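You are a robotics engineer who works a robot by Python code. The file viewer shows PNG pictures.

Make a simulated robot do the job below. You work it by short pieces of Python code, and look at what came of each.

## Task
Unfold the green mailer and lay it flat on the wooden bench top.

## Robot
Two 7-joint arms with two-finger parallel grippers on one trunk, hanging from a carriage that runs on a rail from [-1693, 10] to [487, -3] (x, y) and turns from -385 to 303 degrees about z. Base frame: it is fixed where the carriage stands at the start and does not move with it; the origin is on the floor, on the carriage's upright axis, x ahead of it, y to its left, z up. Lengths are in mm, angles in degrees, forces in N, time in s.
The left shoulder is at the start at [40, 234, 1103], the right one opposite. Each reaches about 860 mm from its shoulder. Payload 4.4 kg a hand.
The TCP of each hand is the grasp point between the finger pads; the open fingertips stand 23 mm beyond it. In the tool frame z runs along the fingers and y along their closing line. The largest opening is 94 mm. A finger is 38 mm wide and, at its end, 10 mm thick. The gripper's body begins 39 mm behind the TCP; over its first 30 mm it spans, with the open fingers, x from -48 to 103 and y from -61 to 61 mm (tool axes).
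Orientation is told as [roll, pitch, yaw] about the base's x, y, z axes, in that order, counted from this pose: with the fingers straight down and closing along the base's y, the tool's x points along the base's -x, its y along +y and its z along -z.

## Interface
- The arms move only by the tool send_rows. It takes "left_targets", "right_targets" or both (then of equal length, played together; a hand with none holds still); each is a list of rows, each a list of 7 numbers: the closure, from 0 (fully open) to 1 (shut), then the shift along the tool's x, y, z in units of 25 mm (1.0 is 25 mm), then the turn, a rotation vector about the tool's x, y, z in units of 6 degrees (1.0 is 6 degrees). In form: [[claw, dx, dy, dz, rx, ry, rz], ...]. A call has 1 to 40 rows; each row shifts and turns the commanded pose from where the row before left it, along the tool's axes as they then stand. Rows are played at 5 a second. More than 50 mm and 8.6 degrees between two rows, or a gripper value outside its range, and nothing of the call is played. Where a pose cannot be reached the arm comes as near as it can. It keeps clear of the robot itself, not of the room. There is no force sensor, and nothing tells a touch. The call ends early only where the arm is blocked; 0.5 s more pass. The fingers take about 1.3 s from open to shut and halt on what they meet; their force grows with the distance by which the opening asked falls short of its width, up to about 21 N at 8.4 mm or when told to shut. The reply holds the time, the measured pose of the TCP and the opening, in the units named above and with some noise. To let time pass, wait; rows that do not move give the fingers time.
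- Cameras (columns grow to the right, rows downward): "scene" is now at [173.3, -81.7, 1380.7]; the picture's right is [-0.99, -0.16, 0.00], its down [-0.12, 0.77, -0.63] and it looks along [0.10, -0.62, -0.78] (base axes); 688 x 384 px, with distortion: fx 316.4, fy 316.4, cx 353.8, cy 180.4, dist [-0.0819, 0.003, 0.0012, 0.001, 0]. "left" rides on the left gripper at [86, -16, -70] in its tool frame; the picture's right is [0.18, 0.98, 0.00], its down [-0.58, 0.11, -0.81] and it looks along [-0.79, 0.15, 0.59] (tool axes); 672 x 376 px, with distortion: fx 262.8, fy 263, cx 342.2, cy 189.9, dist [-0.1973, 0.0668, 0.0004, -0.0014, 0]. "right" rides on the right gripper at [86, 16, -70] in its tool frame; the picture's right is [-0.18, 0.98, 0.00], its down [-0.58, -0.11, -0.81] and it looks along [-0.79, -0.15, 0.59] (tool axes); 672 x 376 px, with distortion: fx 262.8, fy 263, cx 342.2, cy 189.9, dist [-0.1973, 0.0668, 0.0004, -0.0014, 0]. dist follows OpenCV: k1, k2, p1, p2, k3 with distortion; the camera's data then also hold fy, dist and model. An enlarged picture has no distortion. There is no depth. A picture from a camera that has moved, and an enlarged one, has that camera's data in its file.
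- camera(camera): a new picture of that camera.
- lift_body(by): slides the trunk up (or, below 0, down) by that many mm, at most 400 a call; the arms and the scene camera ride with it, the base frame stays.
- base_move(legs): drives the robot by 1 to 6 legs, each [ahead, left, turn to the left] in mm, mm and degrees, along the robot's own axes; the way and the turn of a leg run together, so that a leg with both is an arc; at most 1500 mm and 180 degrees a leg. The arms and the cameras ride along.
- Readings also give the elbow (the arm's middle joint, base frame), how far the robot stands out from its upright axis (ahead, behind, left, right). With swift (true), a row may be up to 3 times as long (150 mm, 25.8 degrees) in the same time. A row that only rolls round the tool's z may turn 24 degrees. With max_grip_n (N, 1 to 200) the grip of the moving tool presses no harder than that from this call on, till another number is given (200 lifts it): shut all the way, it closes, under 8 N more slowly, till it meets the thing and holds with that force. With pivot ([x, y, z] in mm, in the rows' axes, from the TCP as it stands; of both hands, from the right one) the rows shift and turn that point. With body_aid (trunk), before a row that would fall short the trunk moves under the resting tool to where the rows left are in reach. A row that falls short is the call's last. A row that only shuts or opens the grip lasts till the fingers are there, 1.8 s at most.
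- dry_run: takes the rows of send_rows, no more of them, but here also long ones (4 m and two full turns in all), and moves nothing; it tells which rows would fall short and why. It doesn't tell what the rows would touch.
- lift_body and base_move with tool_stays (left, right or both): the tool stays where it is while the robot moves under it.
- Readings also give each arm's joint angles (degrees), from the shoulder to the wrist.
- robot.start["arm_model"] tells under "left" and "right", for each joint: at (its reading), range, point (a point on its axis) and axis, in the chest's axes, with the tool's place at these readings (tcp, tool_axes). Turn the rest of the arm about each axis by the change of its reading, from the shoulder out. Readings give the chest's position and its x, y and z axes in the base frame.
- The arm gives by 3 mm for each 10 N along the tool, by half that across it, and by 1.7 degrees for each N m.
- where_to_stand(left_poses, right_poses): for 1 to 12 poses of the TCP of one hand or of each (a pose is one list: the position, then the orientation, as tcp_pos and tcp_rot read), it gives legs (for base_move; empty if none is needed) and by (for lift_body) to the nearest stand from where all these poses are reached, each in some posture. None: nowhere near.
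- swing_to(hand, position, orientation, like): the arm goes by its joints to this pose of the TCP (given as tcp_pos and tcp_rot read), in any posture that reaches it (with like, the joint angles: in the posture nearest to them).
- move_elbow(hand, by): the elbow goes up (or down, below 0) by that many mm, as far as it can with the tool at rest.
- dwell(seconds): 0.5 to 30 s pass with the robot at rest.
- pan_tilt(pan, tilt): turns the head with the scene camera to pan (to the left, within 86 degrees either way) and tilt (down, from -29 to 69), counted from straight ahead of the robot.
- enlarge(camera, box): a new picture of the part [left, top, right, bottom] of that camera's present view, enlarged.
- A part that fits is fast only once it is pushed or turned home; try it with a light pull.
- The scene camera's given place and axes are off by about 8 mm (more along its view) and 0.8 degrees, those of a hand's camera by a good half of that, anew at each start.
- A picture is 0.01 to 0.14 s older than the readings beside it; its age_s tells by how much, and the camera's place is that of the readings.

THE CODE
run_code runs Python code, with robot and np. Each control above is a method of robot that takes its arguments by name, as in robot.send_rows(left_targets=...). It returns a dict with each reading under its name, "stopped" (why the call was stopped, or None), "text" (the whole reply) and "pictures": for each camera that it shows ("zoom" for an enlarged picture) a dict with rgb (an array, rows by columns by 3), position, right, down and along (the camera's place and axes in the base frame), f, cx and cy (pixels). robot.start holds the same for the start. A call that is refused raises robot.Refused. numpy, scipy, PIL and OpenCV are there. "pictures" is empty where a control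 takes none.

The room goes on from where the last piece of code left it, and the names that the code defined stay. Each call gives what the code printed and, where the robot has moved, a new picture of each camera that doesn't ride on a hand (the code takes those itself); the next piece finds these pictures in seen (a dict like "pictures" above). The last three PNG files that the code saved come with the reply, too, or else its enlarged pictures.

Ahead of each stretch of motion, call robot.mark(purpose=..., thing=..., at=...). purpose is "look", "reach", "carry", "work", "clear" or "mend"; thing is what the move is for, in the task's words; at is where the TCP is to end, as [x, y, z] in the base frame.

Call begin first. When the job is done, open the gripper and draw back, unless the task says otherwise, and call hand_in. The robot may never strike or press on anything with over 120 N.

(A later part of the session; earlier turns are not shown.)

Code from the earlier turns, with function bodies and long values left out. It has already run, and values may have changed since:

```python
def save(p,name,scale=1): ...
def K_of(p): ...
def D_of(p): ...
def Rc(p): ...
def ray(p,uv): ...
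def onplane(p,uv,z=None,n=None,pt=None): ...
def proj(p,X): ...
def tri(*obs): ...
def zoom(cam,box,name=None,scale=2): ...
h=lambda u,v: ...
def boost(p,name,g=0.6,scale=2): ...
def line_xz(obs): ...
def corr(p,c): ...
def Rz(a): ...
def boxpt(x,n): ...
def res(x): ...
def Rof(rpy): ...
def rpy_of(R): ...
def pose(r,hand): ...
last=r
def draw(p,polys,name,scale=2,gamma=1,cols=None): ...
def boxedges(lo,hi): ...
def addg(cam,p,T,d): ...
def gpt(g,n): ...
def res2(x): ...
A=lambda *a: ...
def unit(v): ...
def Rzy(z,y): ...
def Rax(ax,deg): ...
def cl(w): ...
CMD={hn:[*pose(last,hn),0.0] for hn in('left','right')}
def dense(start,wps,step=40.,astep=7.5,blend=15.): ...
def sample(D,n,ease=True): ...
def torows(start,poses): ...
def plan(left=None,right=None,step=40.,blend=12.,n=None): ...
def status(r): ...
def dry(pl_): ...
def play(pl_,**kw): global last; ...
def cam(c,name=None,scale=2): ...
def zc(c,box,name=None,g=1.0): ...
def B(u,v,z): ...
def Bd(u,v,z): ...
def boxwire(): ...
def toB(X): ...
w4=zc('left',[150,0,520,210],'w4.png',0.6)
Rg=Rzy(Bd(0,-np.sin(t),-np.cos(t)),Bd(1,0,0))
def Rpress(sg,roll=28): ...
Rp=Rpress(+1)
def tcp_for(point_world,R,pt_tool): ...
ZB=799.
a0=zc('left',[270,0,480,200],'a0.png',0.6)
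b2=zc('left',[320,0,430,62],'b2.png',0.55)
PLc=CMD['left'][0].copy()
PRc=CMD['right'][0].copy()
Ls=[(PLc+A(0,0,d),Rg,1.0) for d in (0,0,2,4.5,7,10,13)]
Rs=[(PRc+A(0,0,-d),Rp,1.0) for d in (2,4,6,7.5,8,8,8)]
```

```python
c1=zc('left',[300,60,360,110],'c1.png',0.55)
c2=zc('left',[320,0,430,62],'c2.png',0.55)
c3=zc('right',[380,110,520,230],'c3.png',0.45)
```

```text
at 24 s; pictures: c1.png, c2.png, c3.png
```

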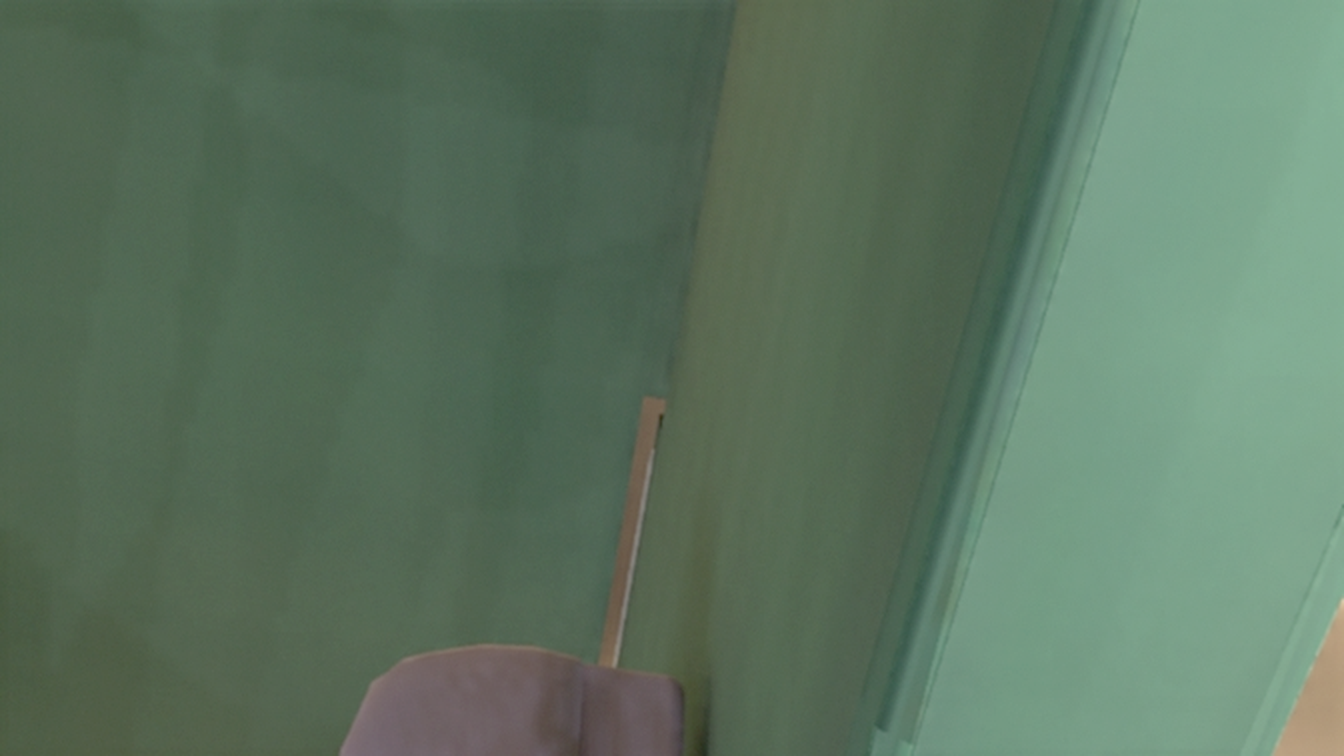

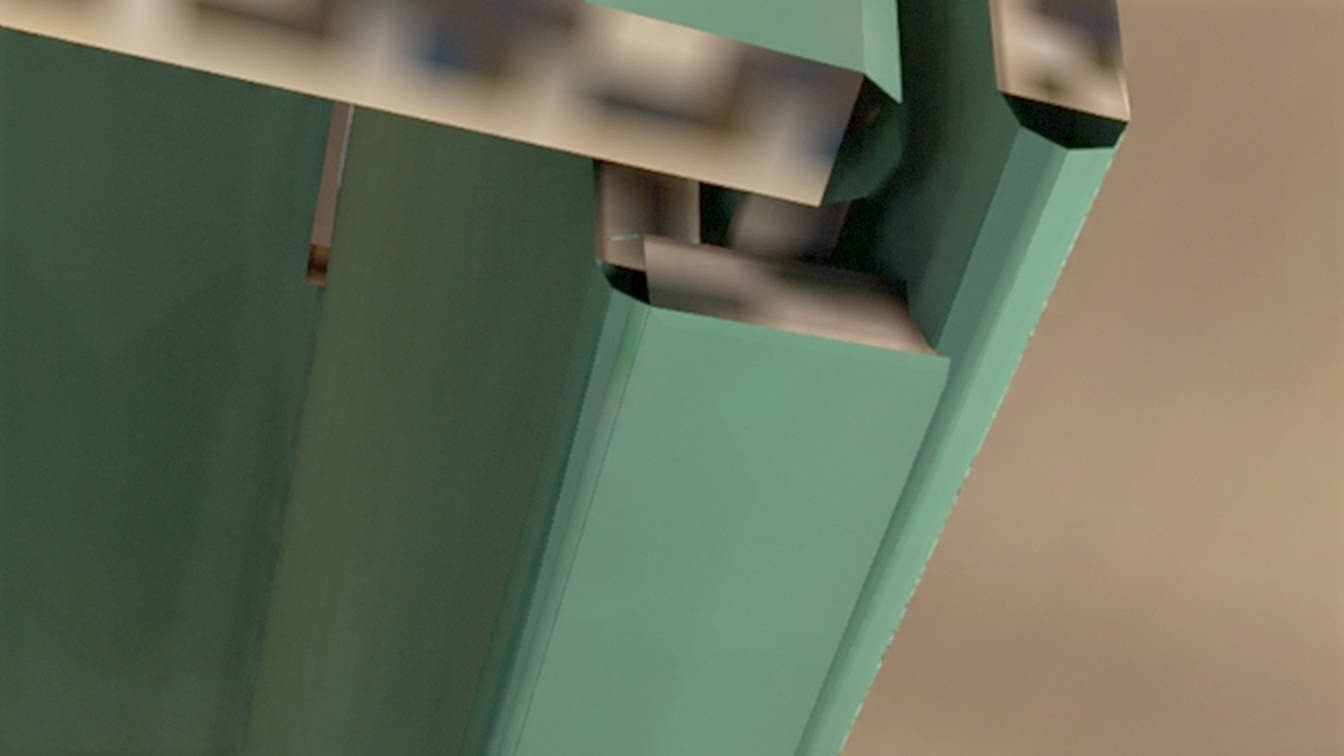

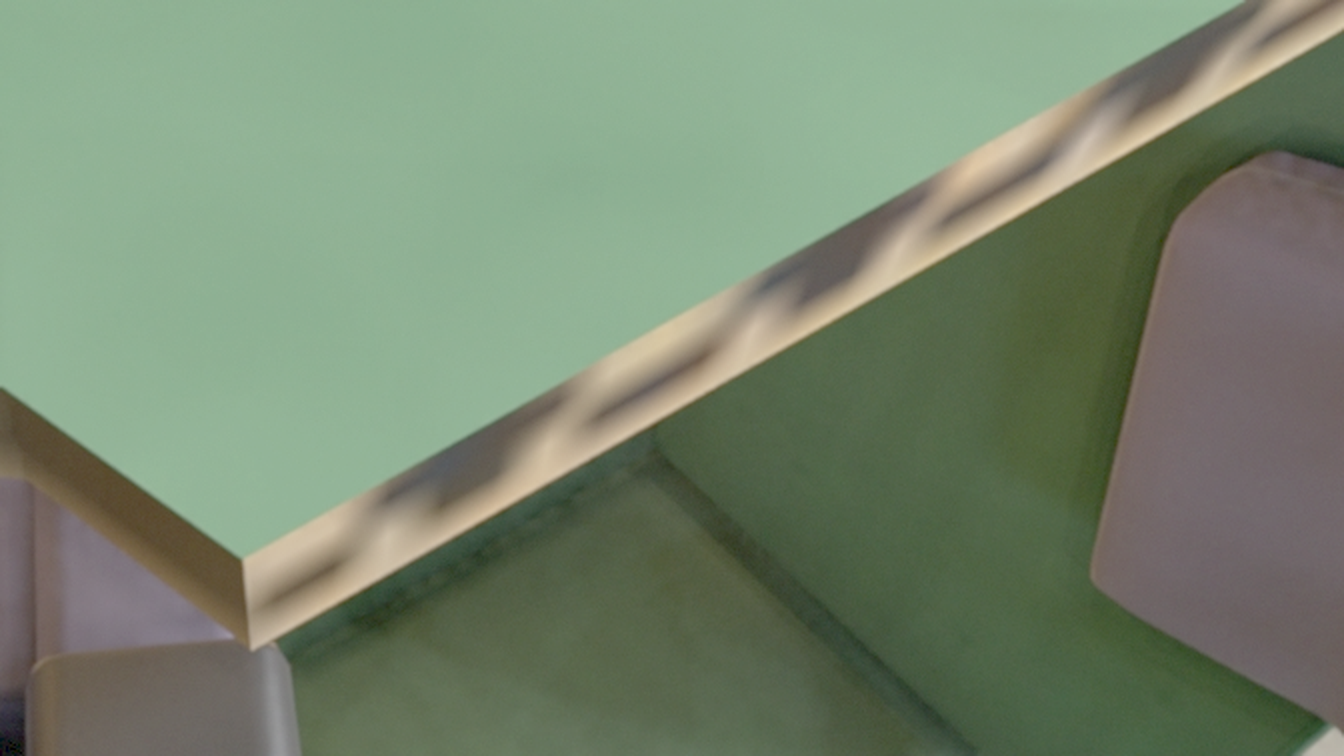

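```python
PLc=CMD['left'][0].copy()
robot.mark(purpose='work',thing='green mailer, left inner wall',at=(PLc+A(12,0,2)).tolist())
play({'left':[(PLc+A(3*k,0,0.5*k),Rg,1.0) for k in (1,2,3,4)]})
d1=zc('left',[270,0,480,200],'d1.png',0.6)
d2=zc('left',[320,0,430,62],'d2.png',0.55)
d3=zc('scene',[290,130,470,250],'d3.png',0.7)
```

```text
left [ 201.9 -576.8  883. ] rpy [ -0.2 -15.1 -89.5] open 9.7 err [ -3.6   1.2 -10. ] 0.5 deg elbow [484.4, -371.5, 1066.9] q [84.1, 33.5, -91.9, 98.5, 70.4, -79.5, 68.1]
right [ 108.  -559.4  825.3] rpy [ 29.8  -0.7 -89.4] open 0.1 err [ 2.7 -3.4 20.2] 2.0 deg elbow [-234.8, -364.5, 935.1] q [61.3, 15.4, -68.4, 82.3, -104.0, 72.4, -123.3]
t 25.6 stopped None chest [74.4, -0.8, 1102.3]
at 26 s; pictures: scene, d1.png, d2.png, d3.png
```

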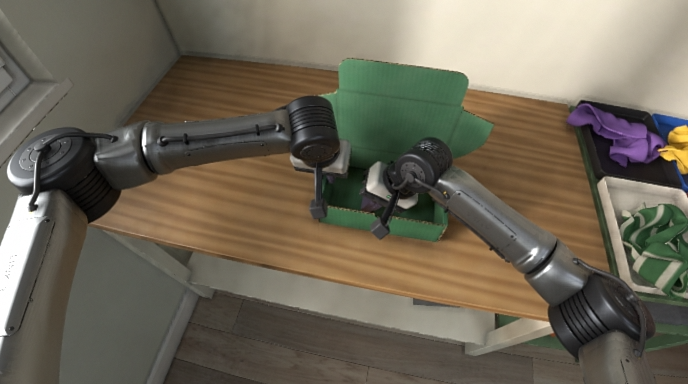

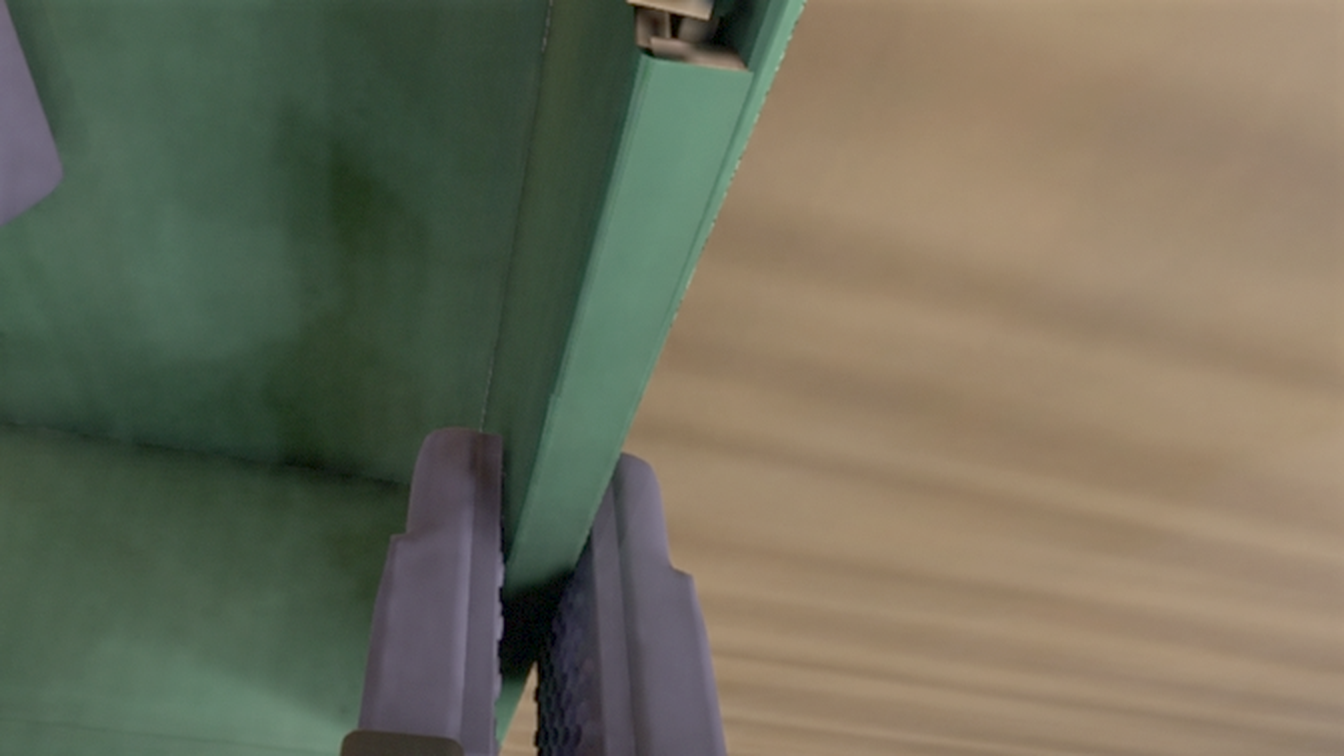

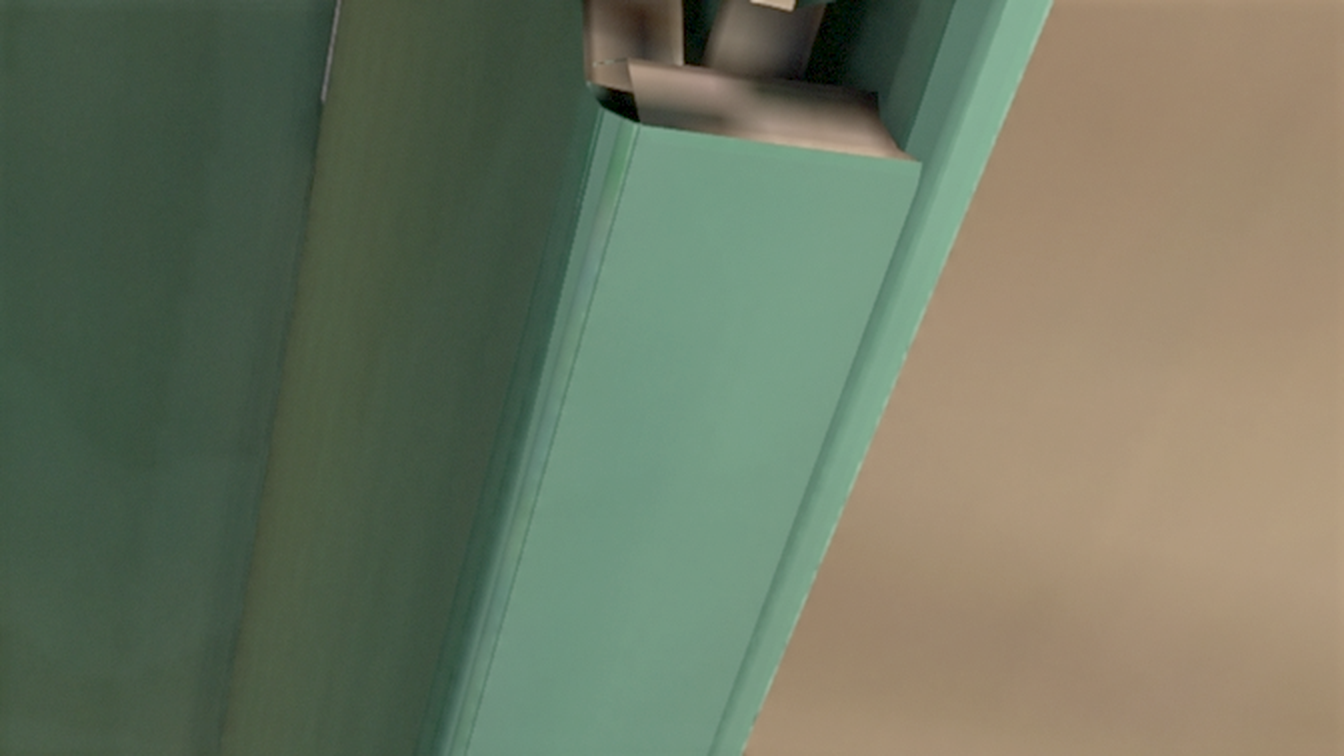

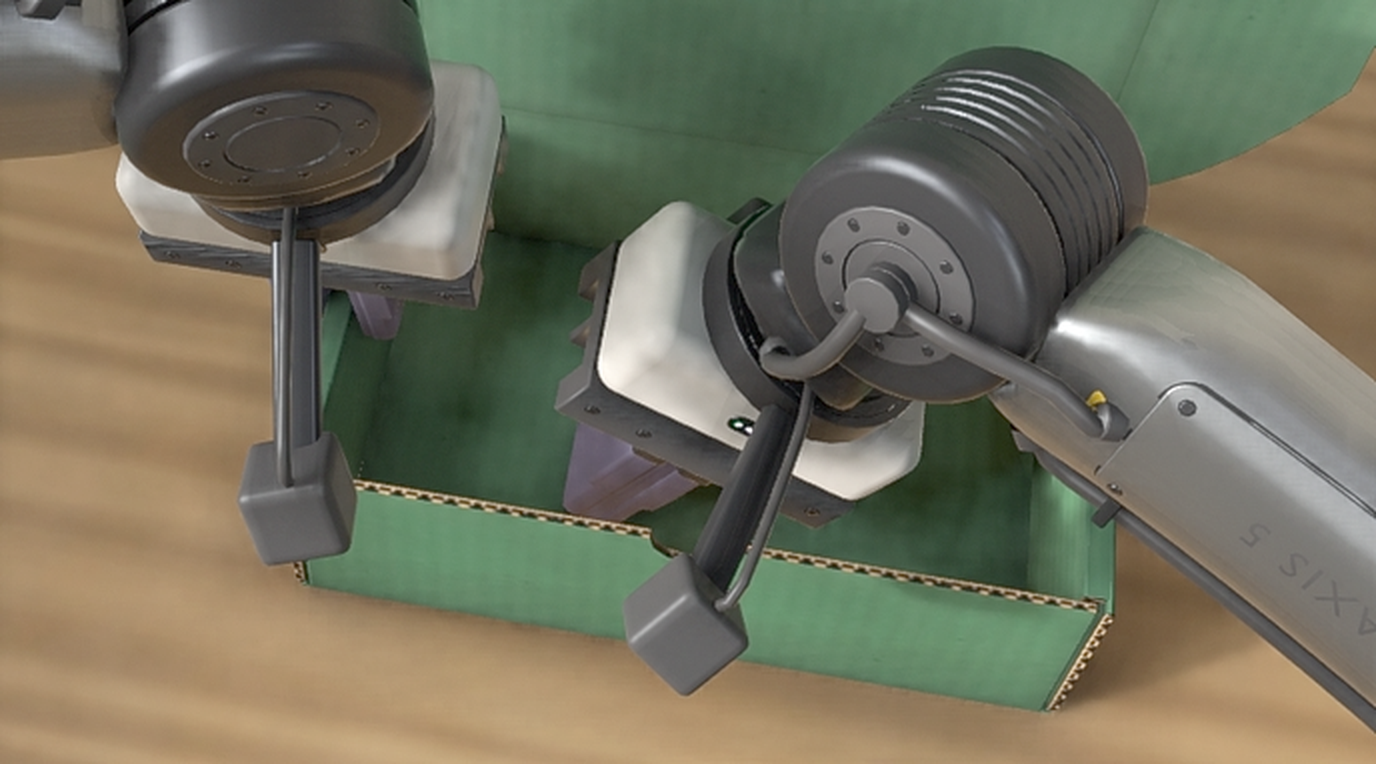

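```python
e1=zc('left',[300,60,360,110],'e1.png',0.55)
e2=zc('left',[305,0,365,40],'e2.png',0.55)
e3=zc('right',[380,110,520,230],'e3.png',0.45)
```

```text
at 26 s; pictures: e1.png, e2.png, e3.png
```

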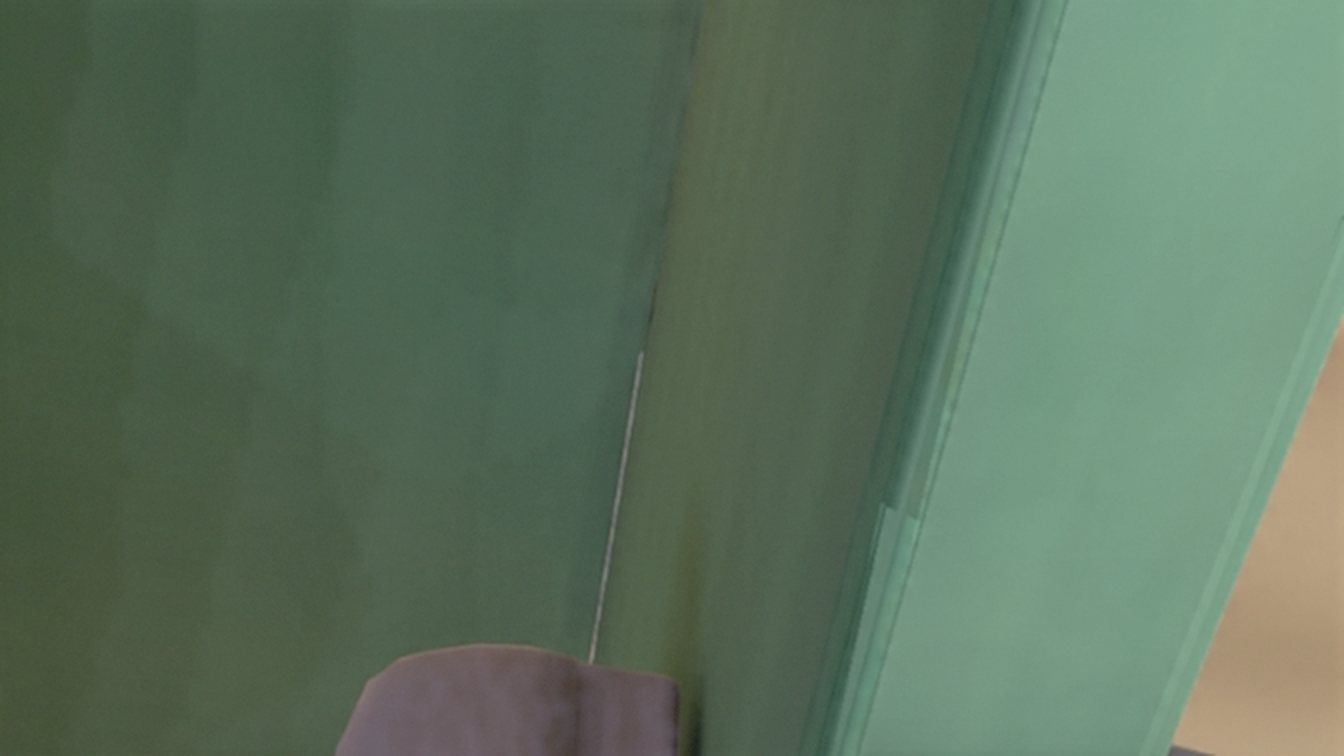

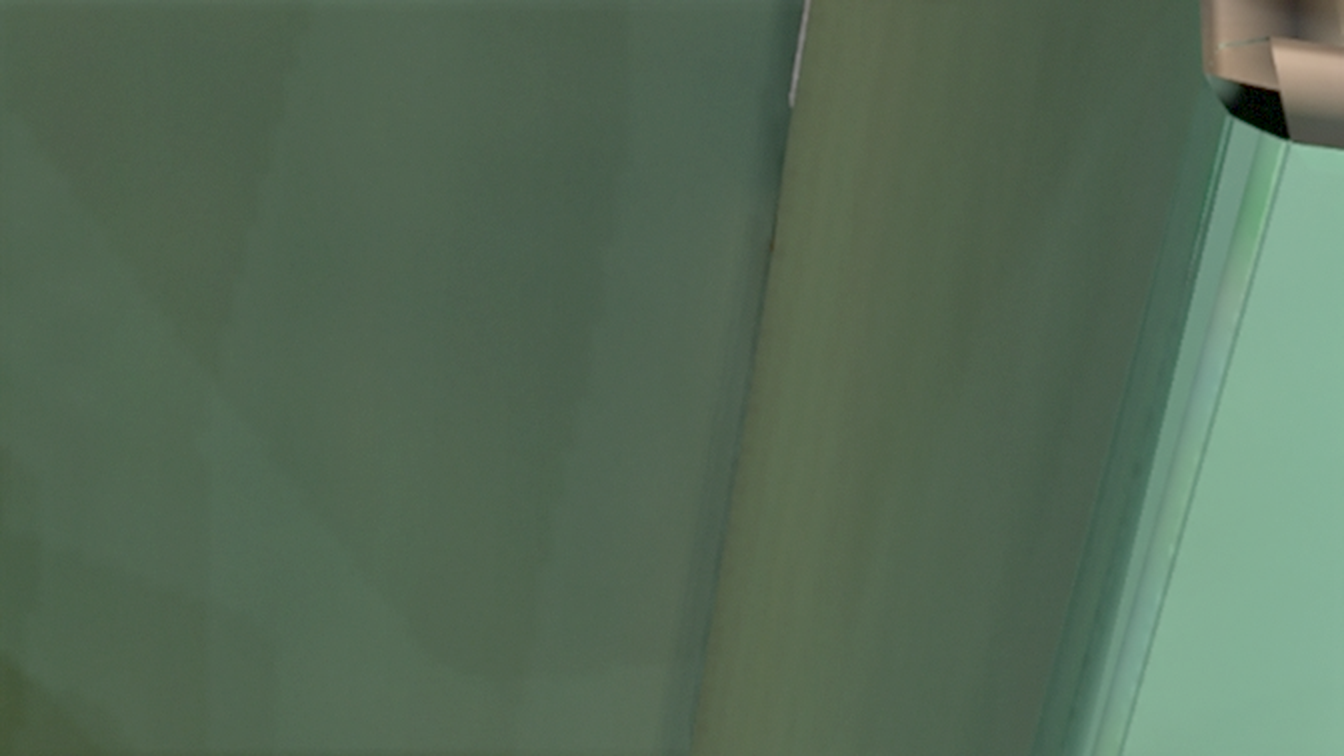

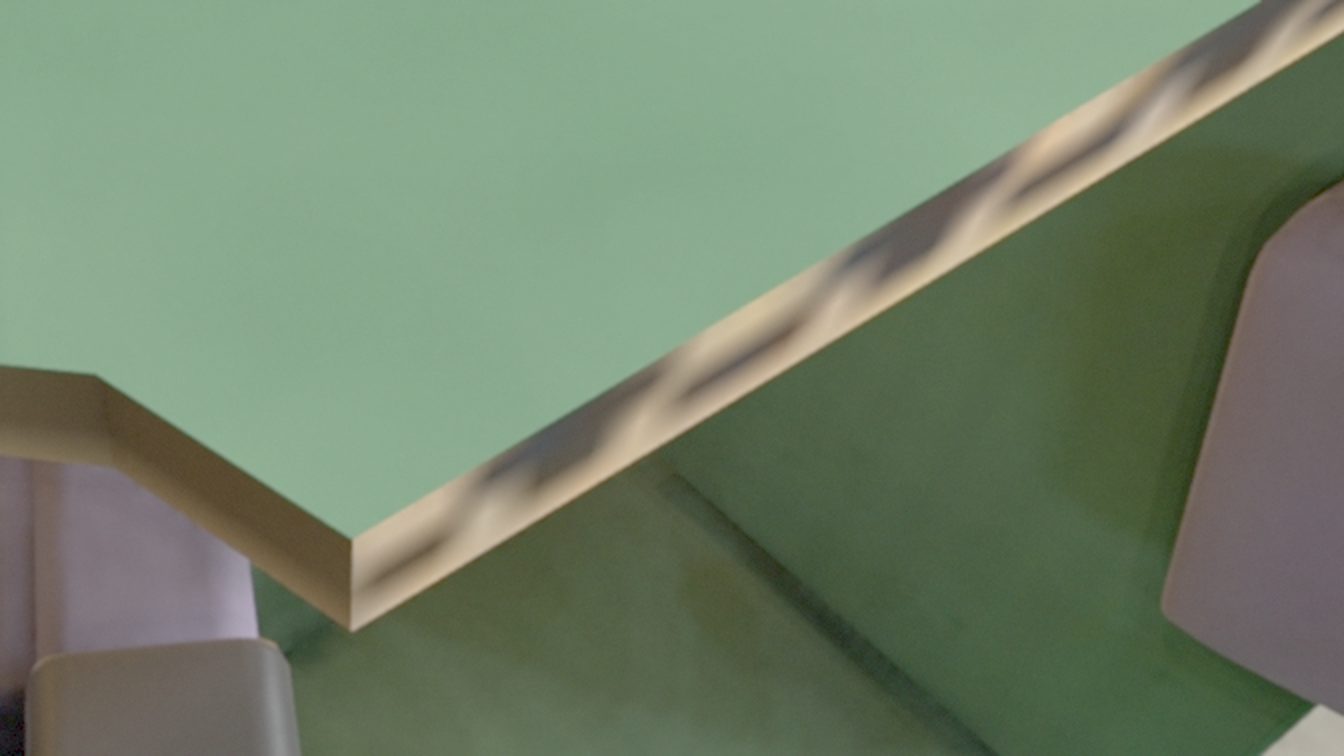

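```python
BC=A(85,-578,ZB)
PLm,_=pose(last,'left'); PLc=CMD['left'][0].copy(); PRc=CMD['right'][0].copy()
def Rroll(roll,pitch=0):
    a,b=np.radians([roll,pitch]); z=Rax(Bd(1,0,0),-pitch)@Bd(np.sin(a),0,-np.cos(a)); return Rzy(z,Bd(1,0,0))
Rd=Rroll(4)
Pd=tcp_for(B(101,8,14),Rd,(0,-47,23))
Pp2=tcp_for(B(50,22,3),Rp,(0,-8,23))
print(Pd,Pp2,rpy_of(Rd),rpy_of(Rroll(0,15)))
robot.mark(purpose='reach',thing='green mailer, left inner wall',at=Pd.tolist())
P1=PLm+A(-1,0,-1)
# ease off and let go
L=[(PLc+(P1-PLc)*f,Rg,c) for f,c in((.4,1.0),(.8,1.0),(1,cl(30)),(1,cl(60)),(1,0.0))]
Rr=[(PRc+A(2*f,0,19*f),Rp,1.0) for f in(.15,.4,.7,.9,1)]
st={'left':list(L[-1]),'right':list(Rr[-1])}
L+=sample(dense(st['left'],[(P1+A(10,2,-12),Rroll(1,10),0.0),(Pd,Rd,0.0)],blend=4),7)
Rr+=sample(dense(st['right'],[(Rr[-1][0]+A(4,0,6),Rp,1.0),(Pp2+A(-2,0,5),Rp,1.0),(Pp2+A(0,0,-3),Rp,1.0)],blend=2),7)
pl_={'left':L,'right':Rr}; dry(pl_)
```

```text
[ 231.3 -570.   839.2] [ 131.3 -556.   826.1] [  4.   0. -90.] [  0. -15. -90.]
DRY 12 rows: every row is in reach
at 26 s; pictures: scene
```

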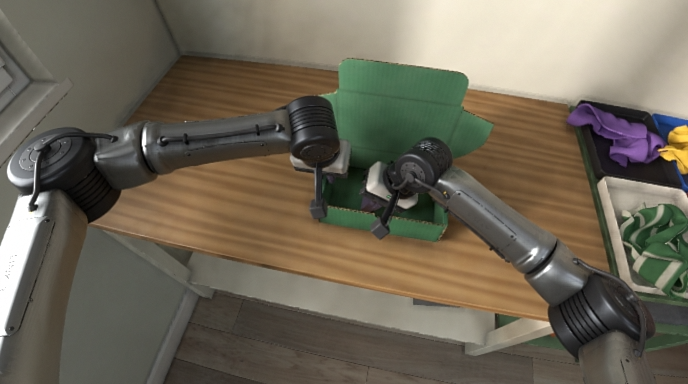

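```python
L=[(PLc+(P1-PLc)*f,Rg,c) for f,c in((.35,1.0),(.7,1.0),(1,cl(25)),(1,cl(45)))]
Rr=[(PRc+A(2*f,0,18*f),Rp,1.0) for f in(.2,.5,.8,1)]
play({'left':L,'right':Rr})
f1=zc('left',[270,0,480,200],'f1.png',0.6)
f2=zc('left',[320,0,430,62],'f2.png',0.55)
f3=zc('scene',[290,130,470,250]); draw(f3,boxwire(),'f3.png',gamma=0.7)
```

```text
left [ 201.9 -574.9  882.2] rpy [  0.2 -15.1 -89.8] open 45.1 err [1.  1.9 0.2] 0.3 deg elbow [483.6, -371.0, 1064.1] q [84.0, 33.4, -91.9, 98.8, 70.1, -79.9, 68.3]
right [ 106.9 -557.5  826.1] rpy [ 28.4  -0.4 -90.1] open 0.1 err [-0.4 -1.5  3. ] 0.6 deg elbow [-234.5, -366.9, 939.1] q [61.9, 15.6, -68.9, 82.9, -104.5, 73.5, -121.7]
t 27.5 stopped None chest [74.5, -0.7, 1101.7]
at 27 s; pictures: scene, f1.png, f2.png, f3.png
```

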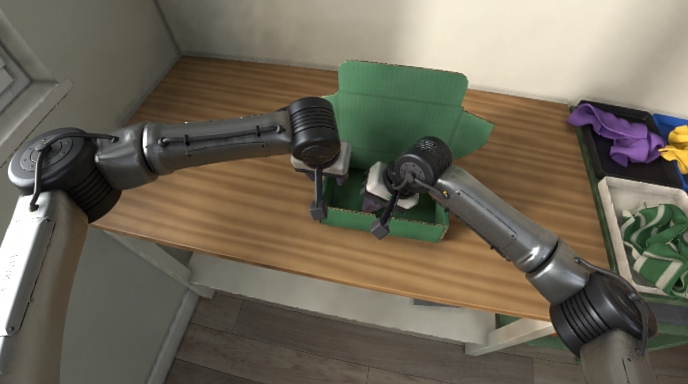

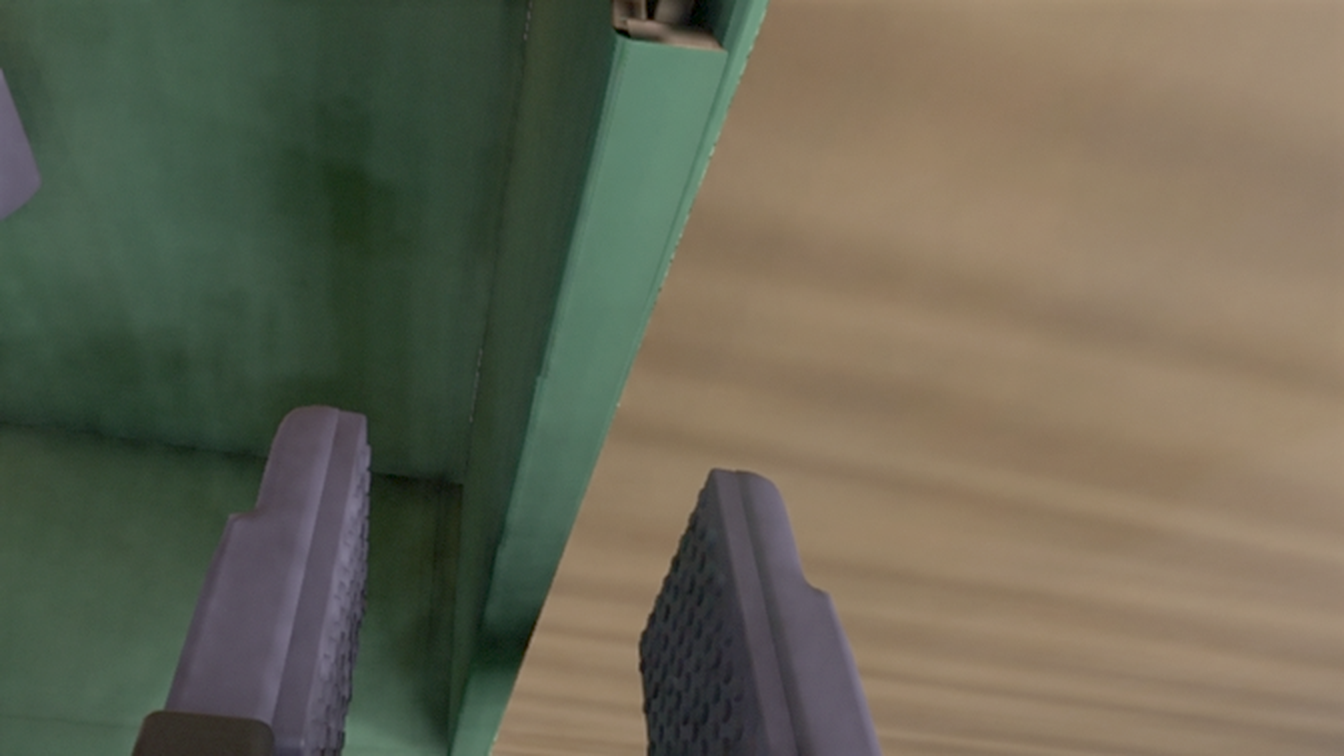

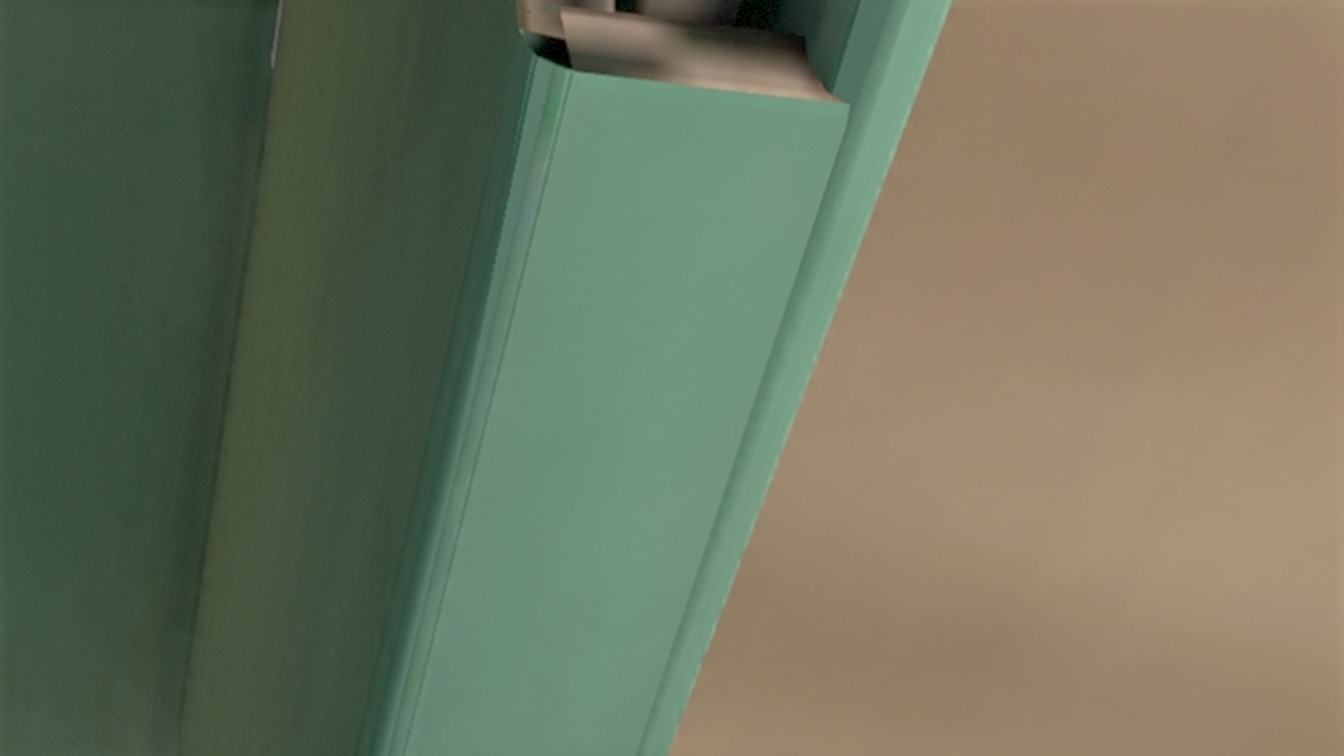

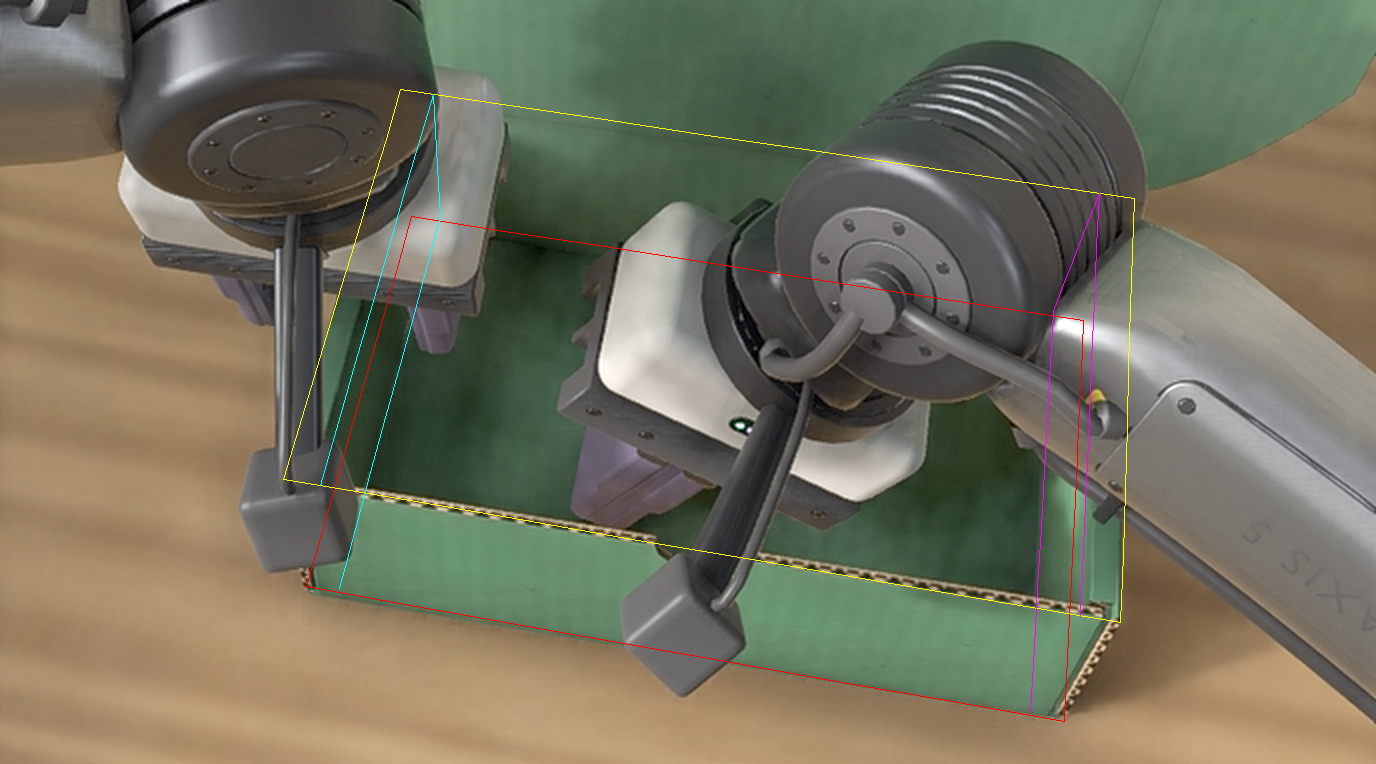

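```python
def strip(p,a,b,c=None,name=''):
    # end face of the strip lies about 69 mm in front of the box centre
    Q=[onplane(p,h(*q),n=[0,1,0],pt=[0,-578+69,0]) for q in (a,b)+((c,) if c else ())]
    d=Q[0]-Q[1]; s=''
    if c: e=Q[0]-Q[2]; s='edge tilt %.1f thick %.2f'%(np.degrees(np.arctan2(e[0],e[2])),np.linalg.norm(e))
    print(name,'inner top',Q[0],'outer top',Q[1],'len %.2f'%np.linalg.norm(d),'rise deg %.1f'%np.degrees(np.arctan2(d[2],-d[0])),s)
strip(w4,(820,251),(917,269),None,'first pinch')
strip(a0,(668,260),(778,281),None,'a0')
strip(b2,(663,372),(967,423),(659,297),'b')
strip(c2,(650,305),(949,357),(644,238),'c')
strip(d2,(638,124),(921,162),(628,60),'d')
strip(f2,(572,69),(849,103),(560,12),'f')
f4=zc('left',[350,0,400,28],'f4.png',0.55)
f5=zc('left',[310,60,370,130],'f5.png',0.5)
```

```text
first pinch inner top [ 628.8 -509.   758.5] outer top [ 652.8 -509.   754.4] len 24.35 rise deg 9.7 
a0 inner top [ 191.1 -509.   869.1] outer top [ 197.5 -509.   869.2] len 6.40 rise deg -0.7 
b inner top [ 192.5 -509.   871. ] outer top [ 199.1 -509.   870.7] len 6.67 rise deg 2.6 edge tilt 1.1 thick 2.25
c inner top [ 190.8 -509.   874.7] outer top [ 197.4 -509.   874.4] len 6.58 rise deg 2.4 edge tilt 2.4 thick 2.05
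d inner top [ 196.4 -509.   870.2] outer top [ 203.2 -509.   869.1] len 6.90 rise deg 8.6 edge tilt 6.1 thick 2.18
f inner top [ 196.1 -509.   868.5] outer top [ 202.8 -509.   867.4] len 6.80 rise deg 9.2 edge tilt 8.4 thick 1.96
at 27 s; pictures: f4.png, f5.png
```

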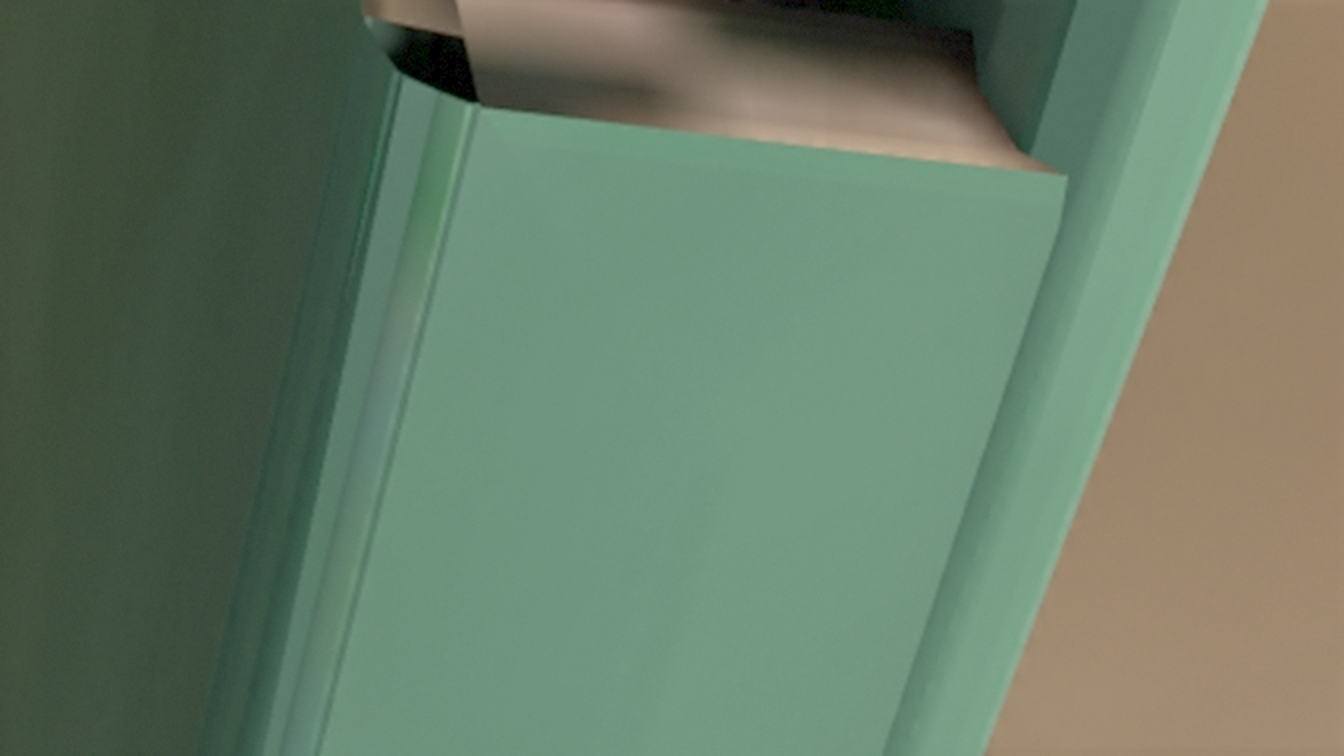

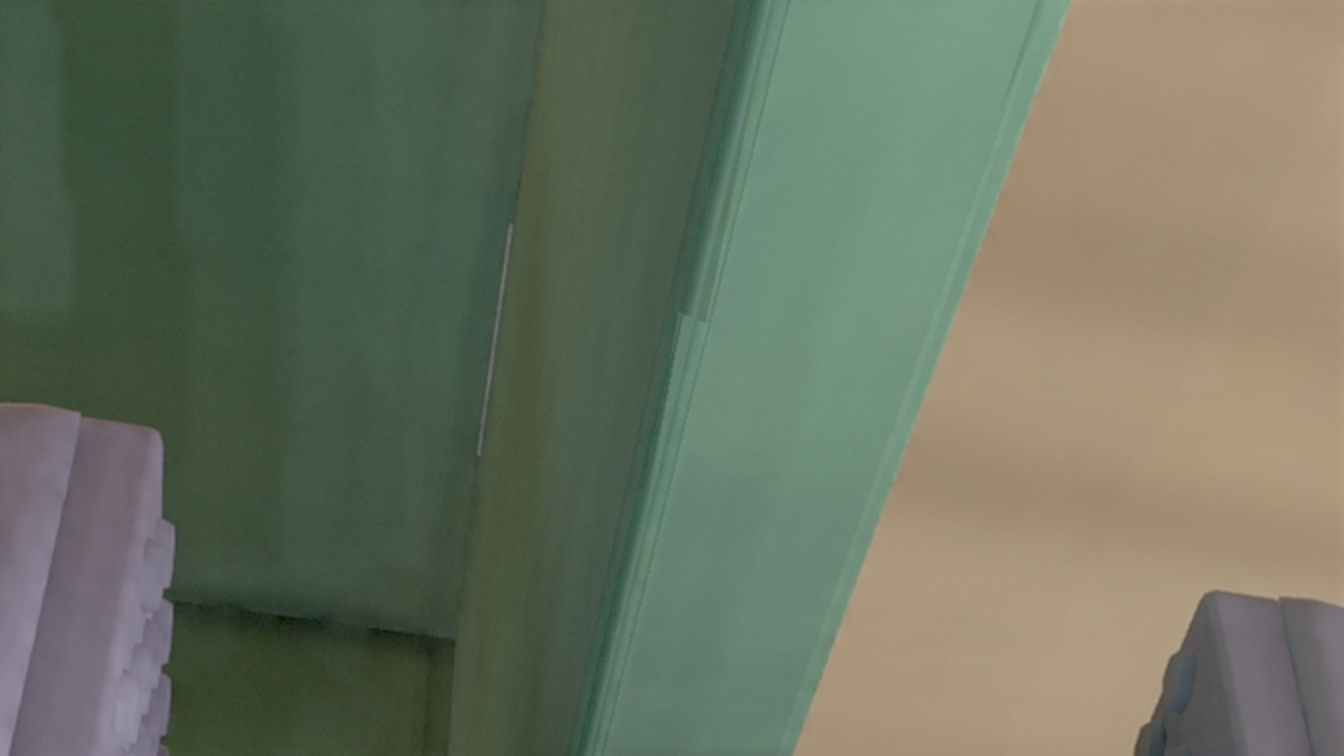

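```python
Rd=Rroll(4,3)
Pd=tcp_for(B(104,8,17),Rd,(0,-47,23))
Pp2=tcp_for(B(48,22,3),Rp,(0,-8,23))
robot.mark(purpose='reach',thing='green mailer, left inner wall',at=Pd.tolist())
Pl=CMD['left'][0]; Pr=CMD['right'][0]
L=sample(dense(CMD['left'],[(Pl+A(8,1,-8),Rroll(1,12),cl(75)),(Pl+A(20,3,-20),Rroll(2,8),0.0),(Pd,Rd,0.0)],blend=3),8)
L=[(p,R,cl(w)) for (p,R,_),w in zip(L,(62,78,94,94,94,94,94,94))]
Rr=sample(dense(CMD['right'],[(Pr+A(0,0,7),Rp,1.0),(Pr+A(5,0,8),Rp,1.0),(Pp2+A(-2,0,5),Rp,1.0),(Pp2+A(0,0,-3),Rp,1.0)],blend=2),8)
pl_={'left':L,'right':Rr}
HP=[((-26,-46,-57),(26,46,-39)),((-29,-47,-95),(29,47,-57)),((-48,-25,-90),(-26,25,-50)),((-40,-40,-125),(40,40,-95)),((-55,-55,-210),(55,55,-125))]
def handpts(P,R,w,hand):
    cy=-16 if hand=='left' else 16
    parts=HP+[((72,cy-15,-92),(103,cy+15,-58)),((35,cy/2-8,-105),(75,cy/2+8,-85))]
    for sg in(1,-1):
        for a,b,z0,z1,xx in((0,10,0,23,19),(0,14,-28,0,19),(3,17,-39,-28,21)):
            ys=sorted([sg*(w/2+a),sg*(w/2+b)]); parts.append(((-xx,ys[0],z0),(xx,ys[1],z1)))
    out=[]
    for lo,hi in parts:
        g=[np.linspace(lo[k],hi[k],max(2,int((hi[k]-lo[k])/6)+1)) for k in range(3)]
        G=np.stack(np.meshgrid(*g),-1).reshape(-1,3); m=np.any((G==lo)|(G==hi),axis=1); out.append(G[m])
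    return np.concatenate(out)@R.T+P
from scipy.spatial import cKDTree
def handgap(l,r):
    a=handpts(l[0],l[1],94*(1-l[2]),'left'); b=handpts(r[0],r[1],94*(1-r[2]),'right'); return cKDTree(a).query(b)[0].min()
print([round(handgap(l,r)) for l,r in zip(L,Rr)])
print([round((p+R@A(0,-47*(1-c),23))[0]-85) for p,R,c in L])
dry(pl_)
```

```text
[27, 21, 11, 8, 6, 6, 13, 16]
[86, 81, 75, 77, 83, 89, 99, 104]
DRY 8 rows: every row is in reach
at 27 s; pictures: scene
```

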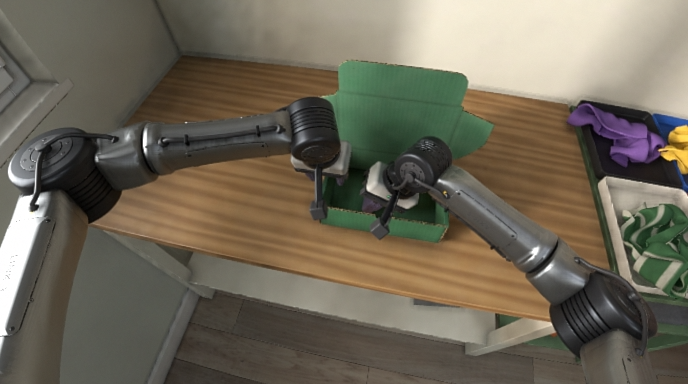

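```python
Pp2=tcp_for(B(45,22,3),Rp,(0,-8,23))
base=sample(dense(CMD['left'],[(Pd,Rd,0.0)],blend=0),8)
ws=(60,72,84,94,94,94,94,94); dx=(1,4,8,13,19,24,28,None)
L=[]
for (p,R,_),w,d in zip(base,ws,dx):
    p=p.copy()
    if d is not None: p[0]=Pl[0]+d
    L.append((p,R,cl(w)))
Rr=[(Pr+A(0,0,dz)+A(1,0,0)*fx*(Pp2[0]-Pr[0]),Rp,1.0) for fx,dz in((0,1),(0,4),(.05,7),(.25,8),(.55,8),(.85,7),(1,4),(1,0))]
pl_={'left':L,'right':Rr}
print([round(handgap(l,r)) for l,r in zip(L,Rr)],[round((p+R@A(0,-47*(1-c),23))[0]-85) for p,R,c in L],Rr[-1][0])
play(pl_)
g1_=cam('left'); boost(g1_,'left.png',0.6)
g3=zc('scene',[270,120,470,250]); draw(g3,boxwire(),'f3.png',gamma=0.7)
```

```text
[28, 25, 19, 15, 15, 13, 14, 19] [87, 84, 82, 83, 89, 94, 98, 104] [ 126.3 -556.   823.1]
left [ 233.9 -566.5  842.7] rpy [  4.2  -3.  -90. ] open 93.8 err [-0.4  2.1  0.5] 0.2 deg elbow [485.6, -370.9, 1054.9] q [81.9, 33.5, -94.2, 92.1, 78.1, -83.7, 60.8]
right [ 126.2 -557.1  826.5] rpy [ 28.2  -0.2 -89.9] open 0.1 err [-0.1 -1.1  3.4] 0.3 deg elbow [-218.7, -370.7, 939.8] q [62.3, 13.0, -69.7, 80.5, -105.0, 73.1, -121.2]
t 30.2 stopped None chest [75.2, -0.7, 1105.1]
at 30 s; pictures: scene, left.png, f3.png
```

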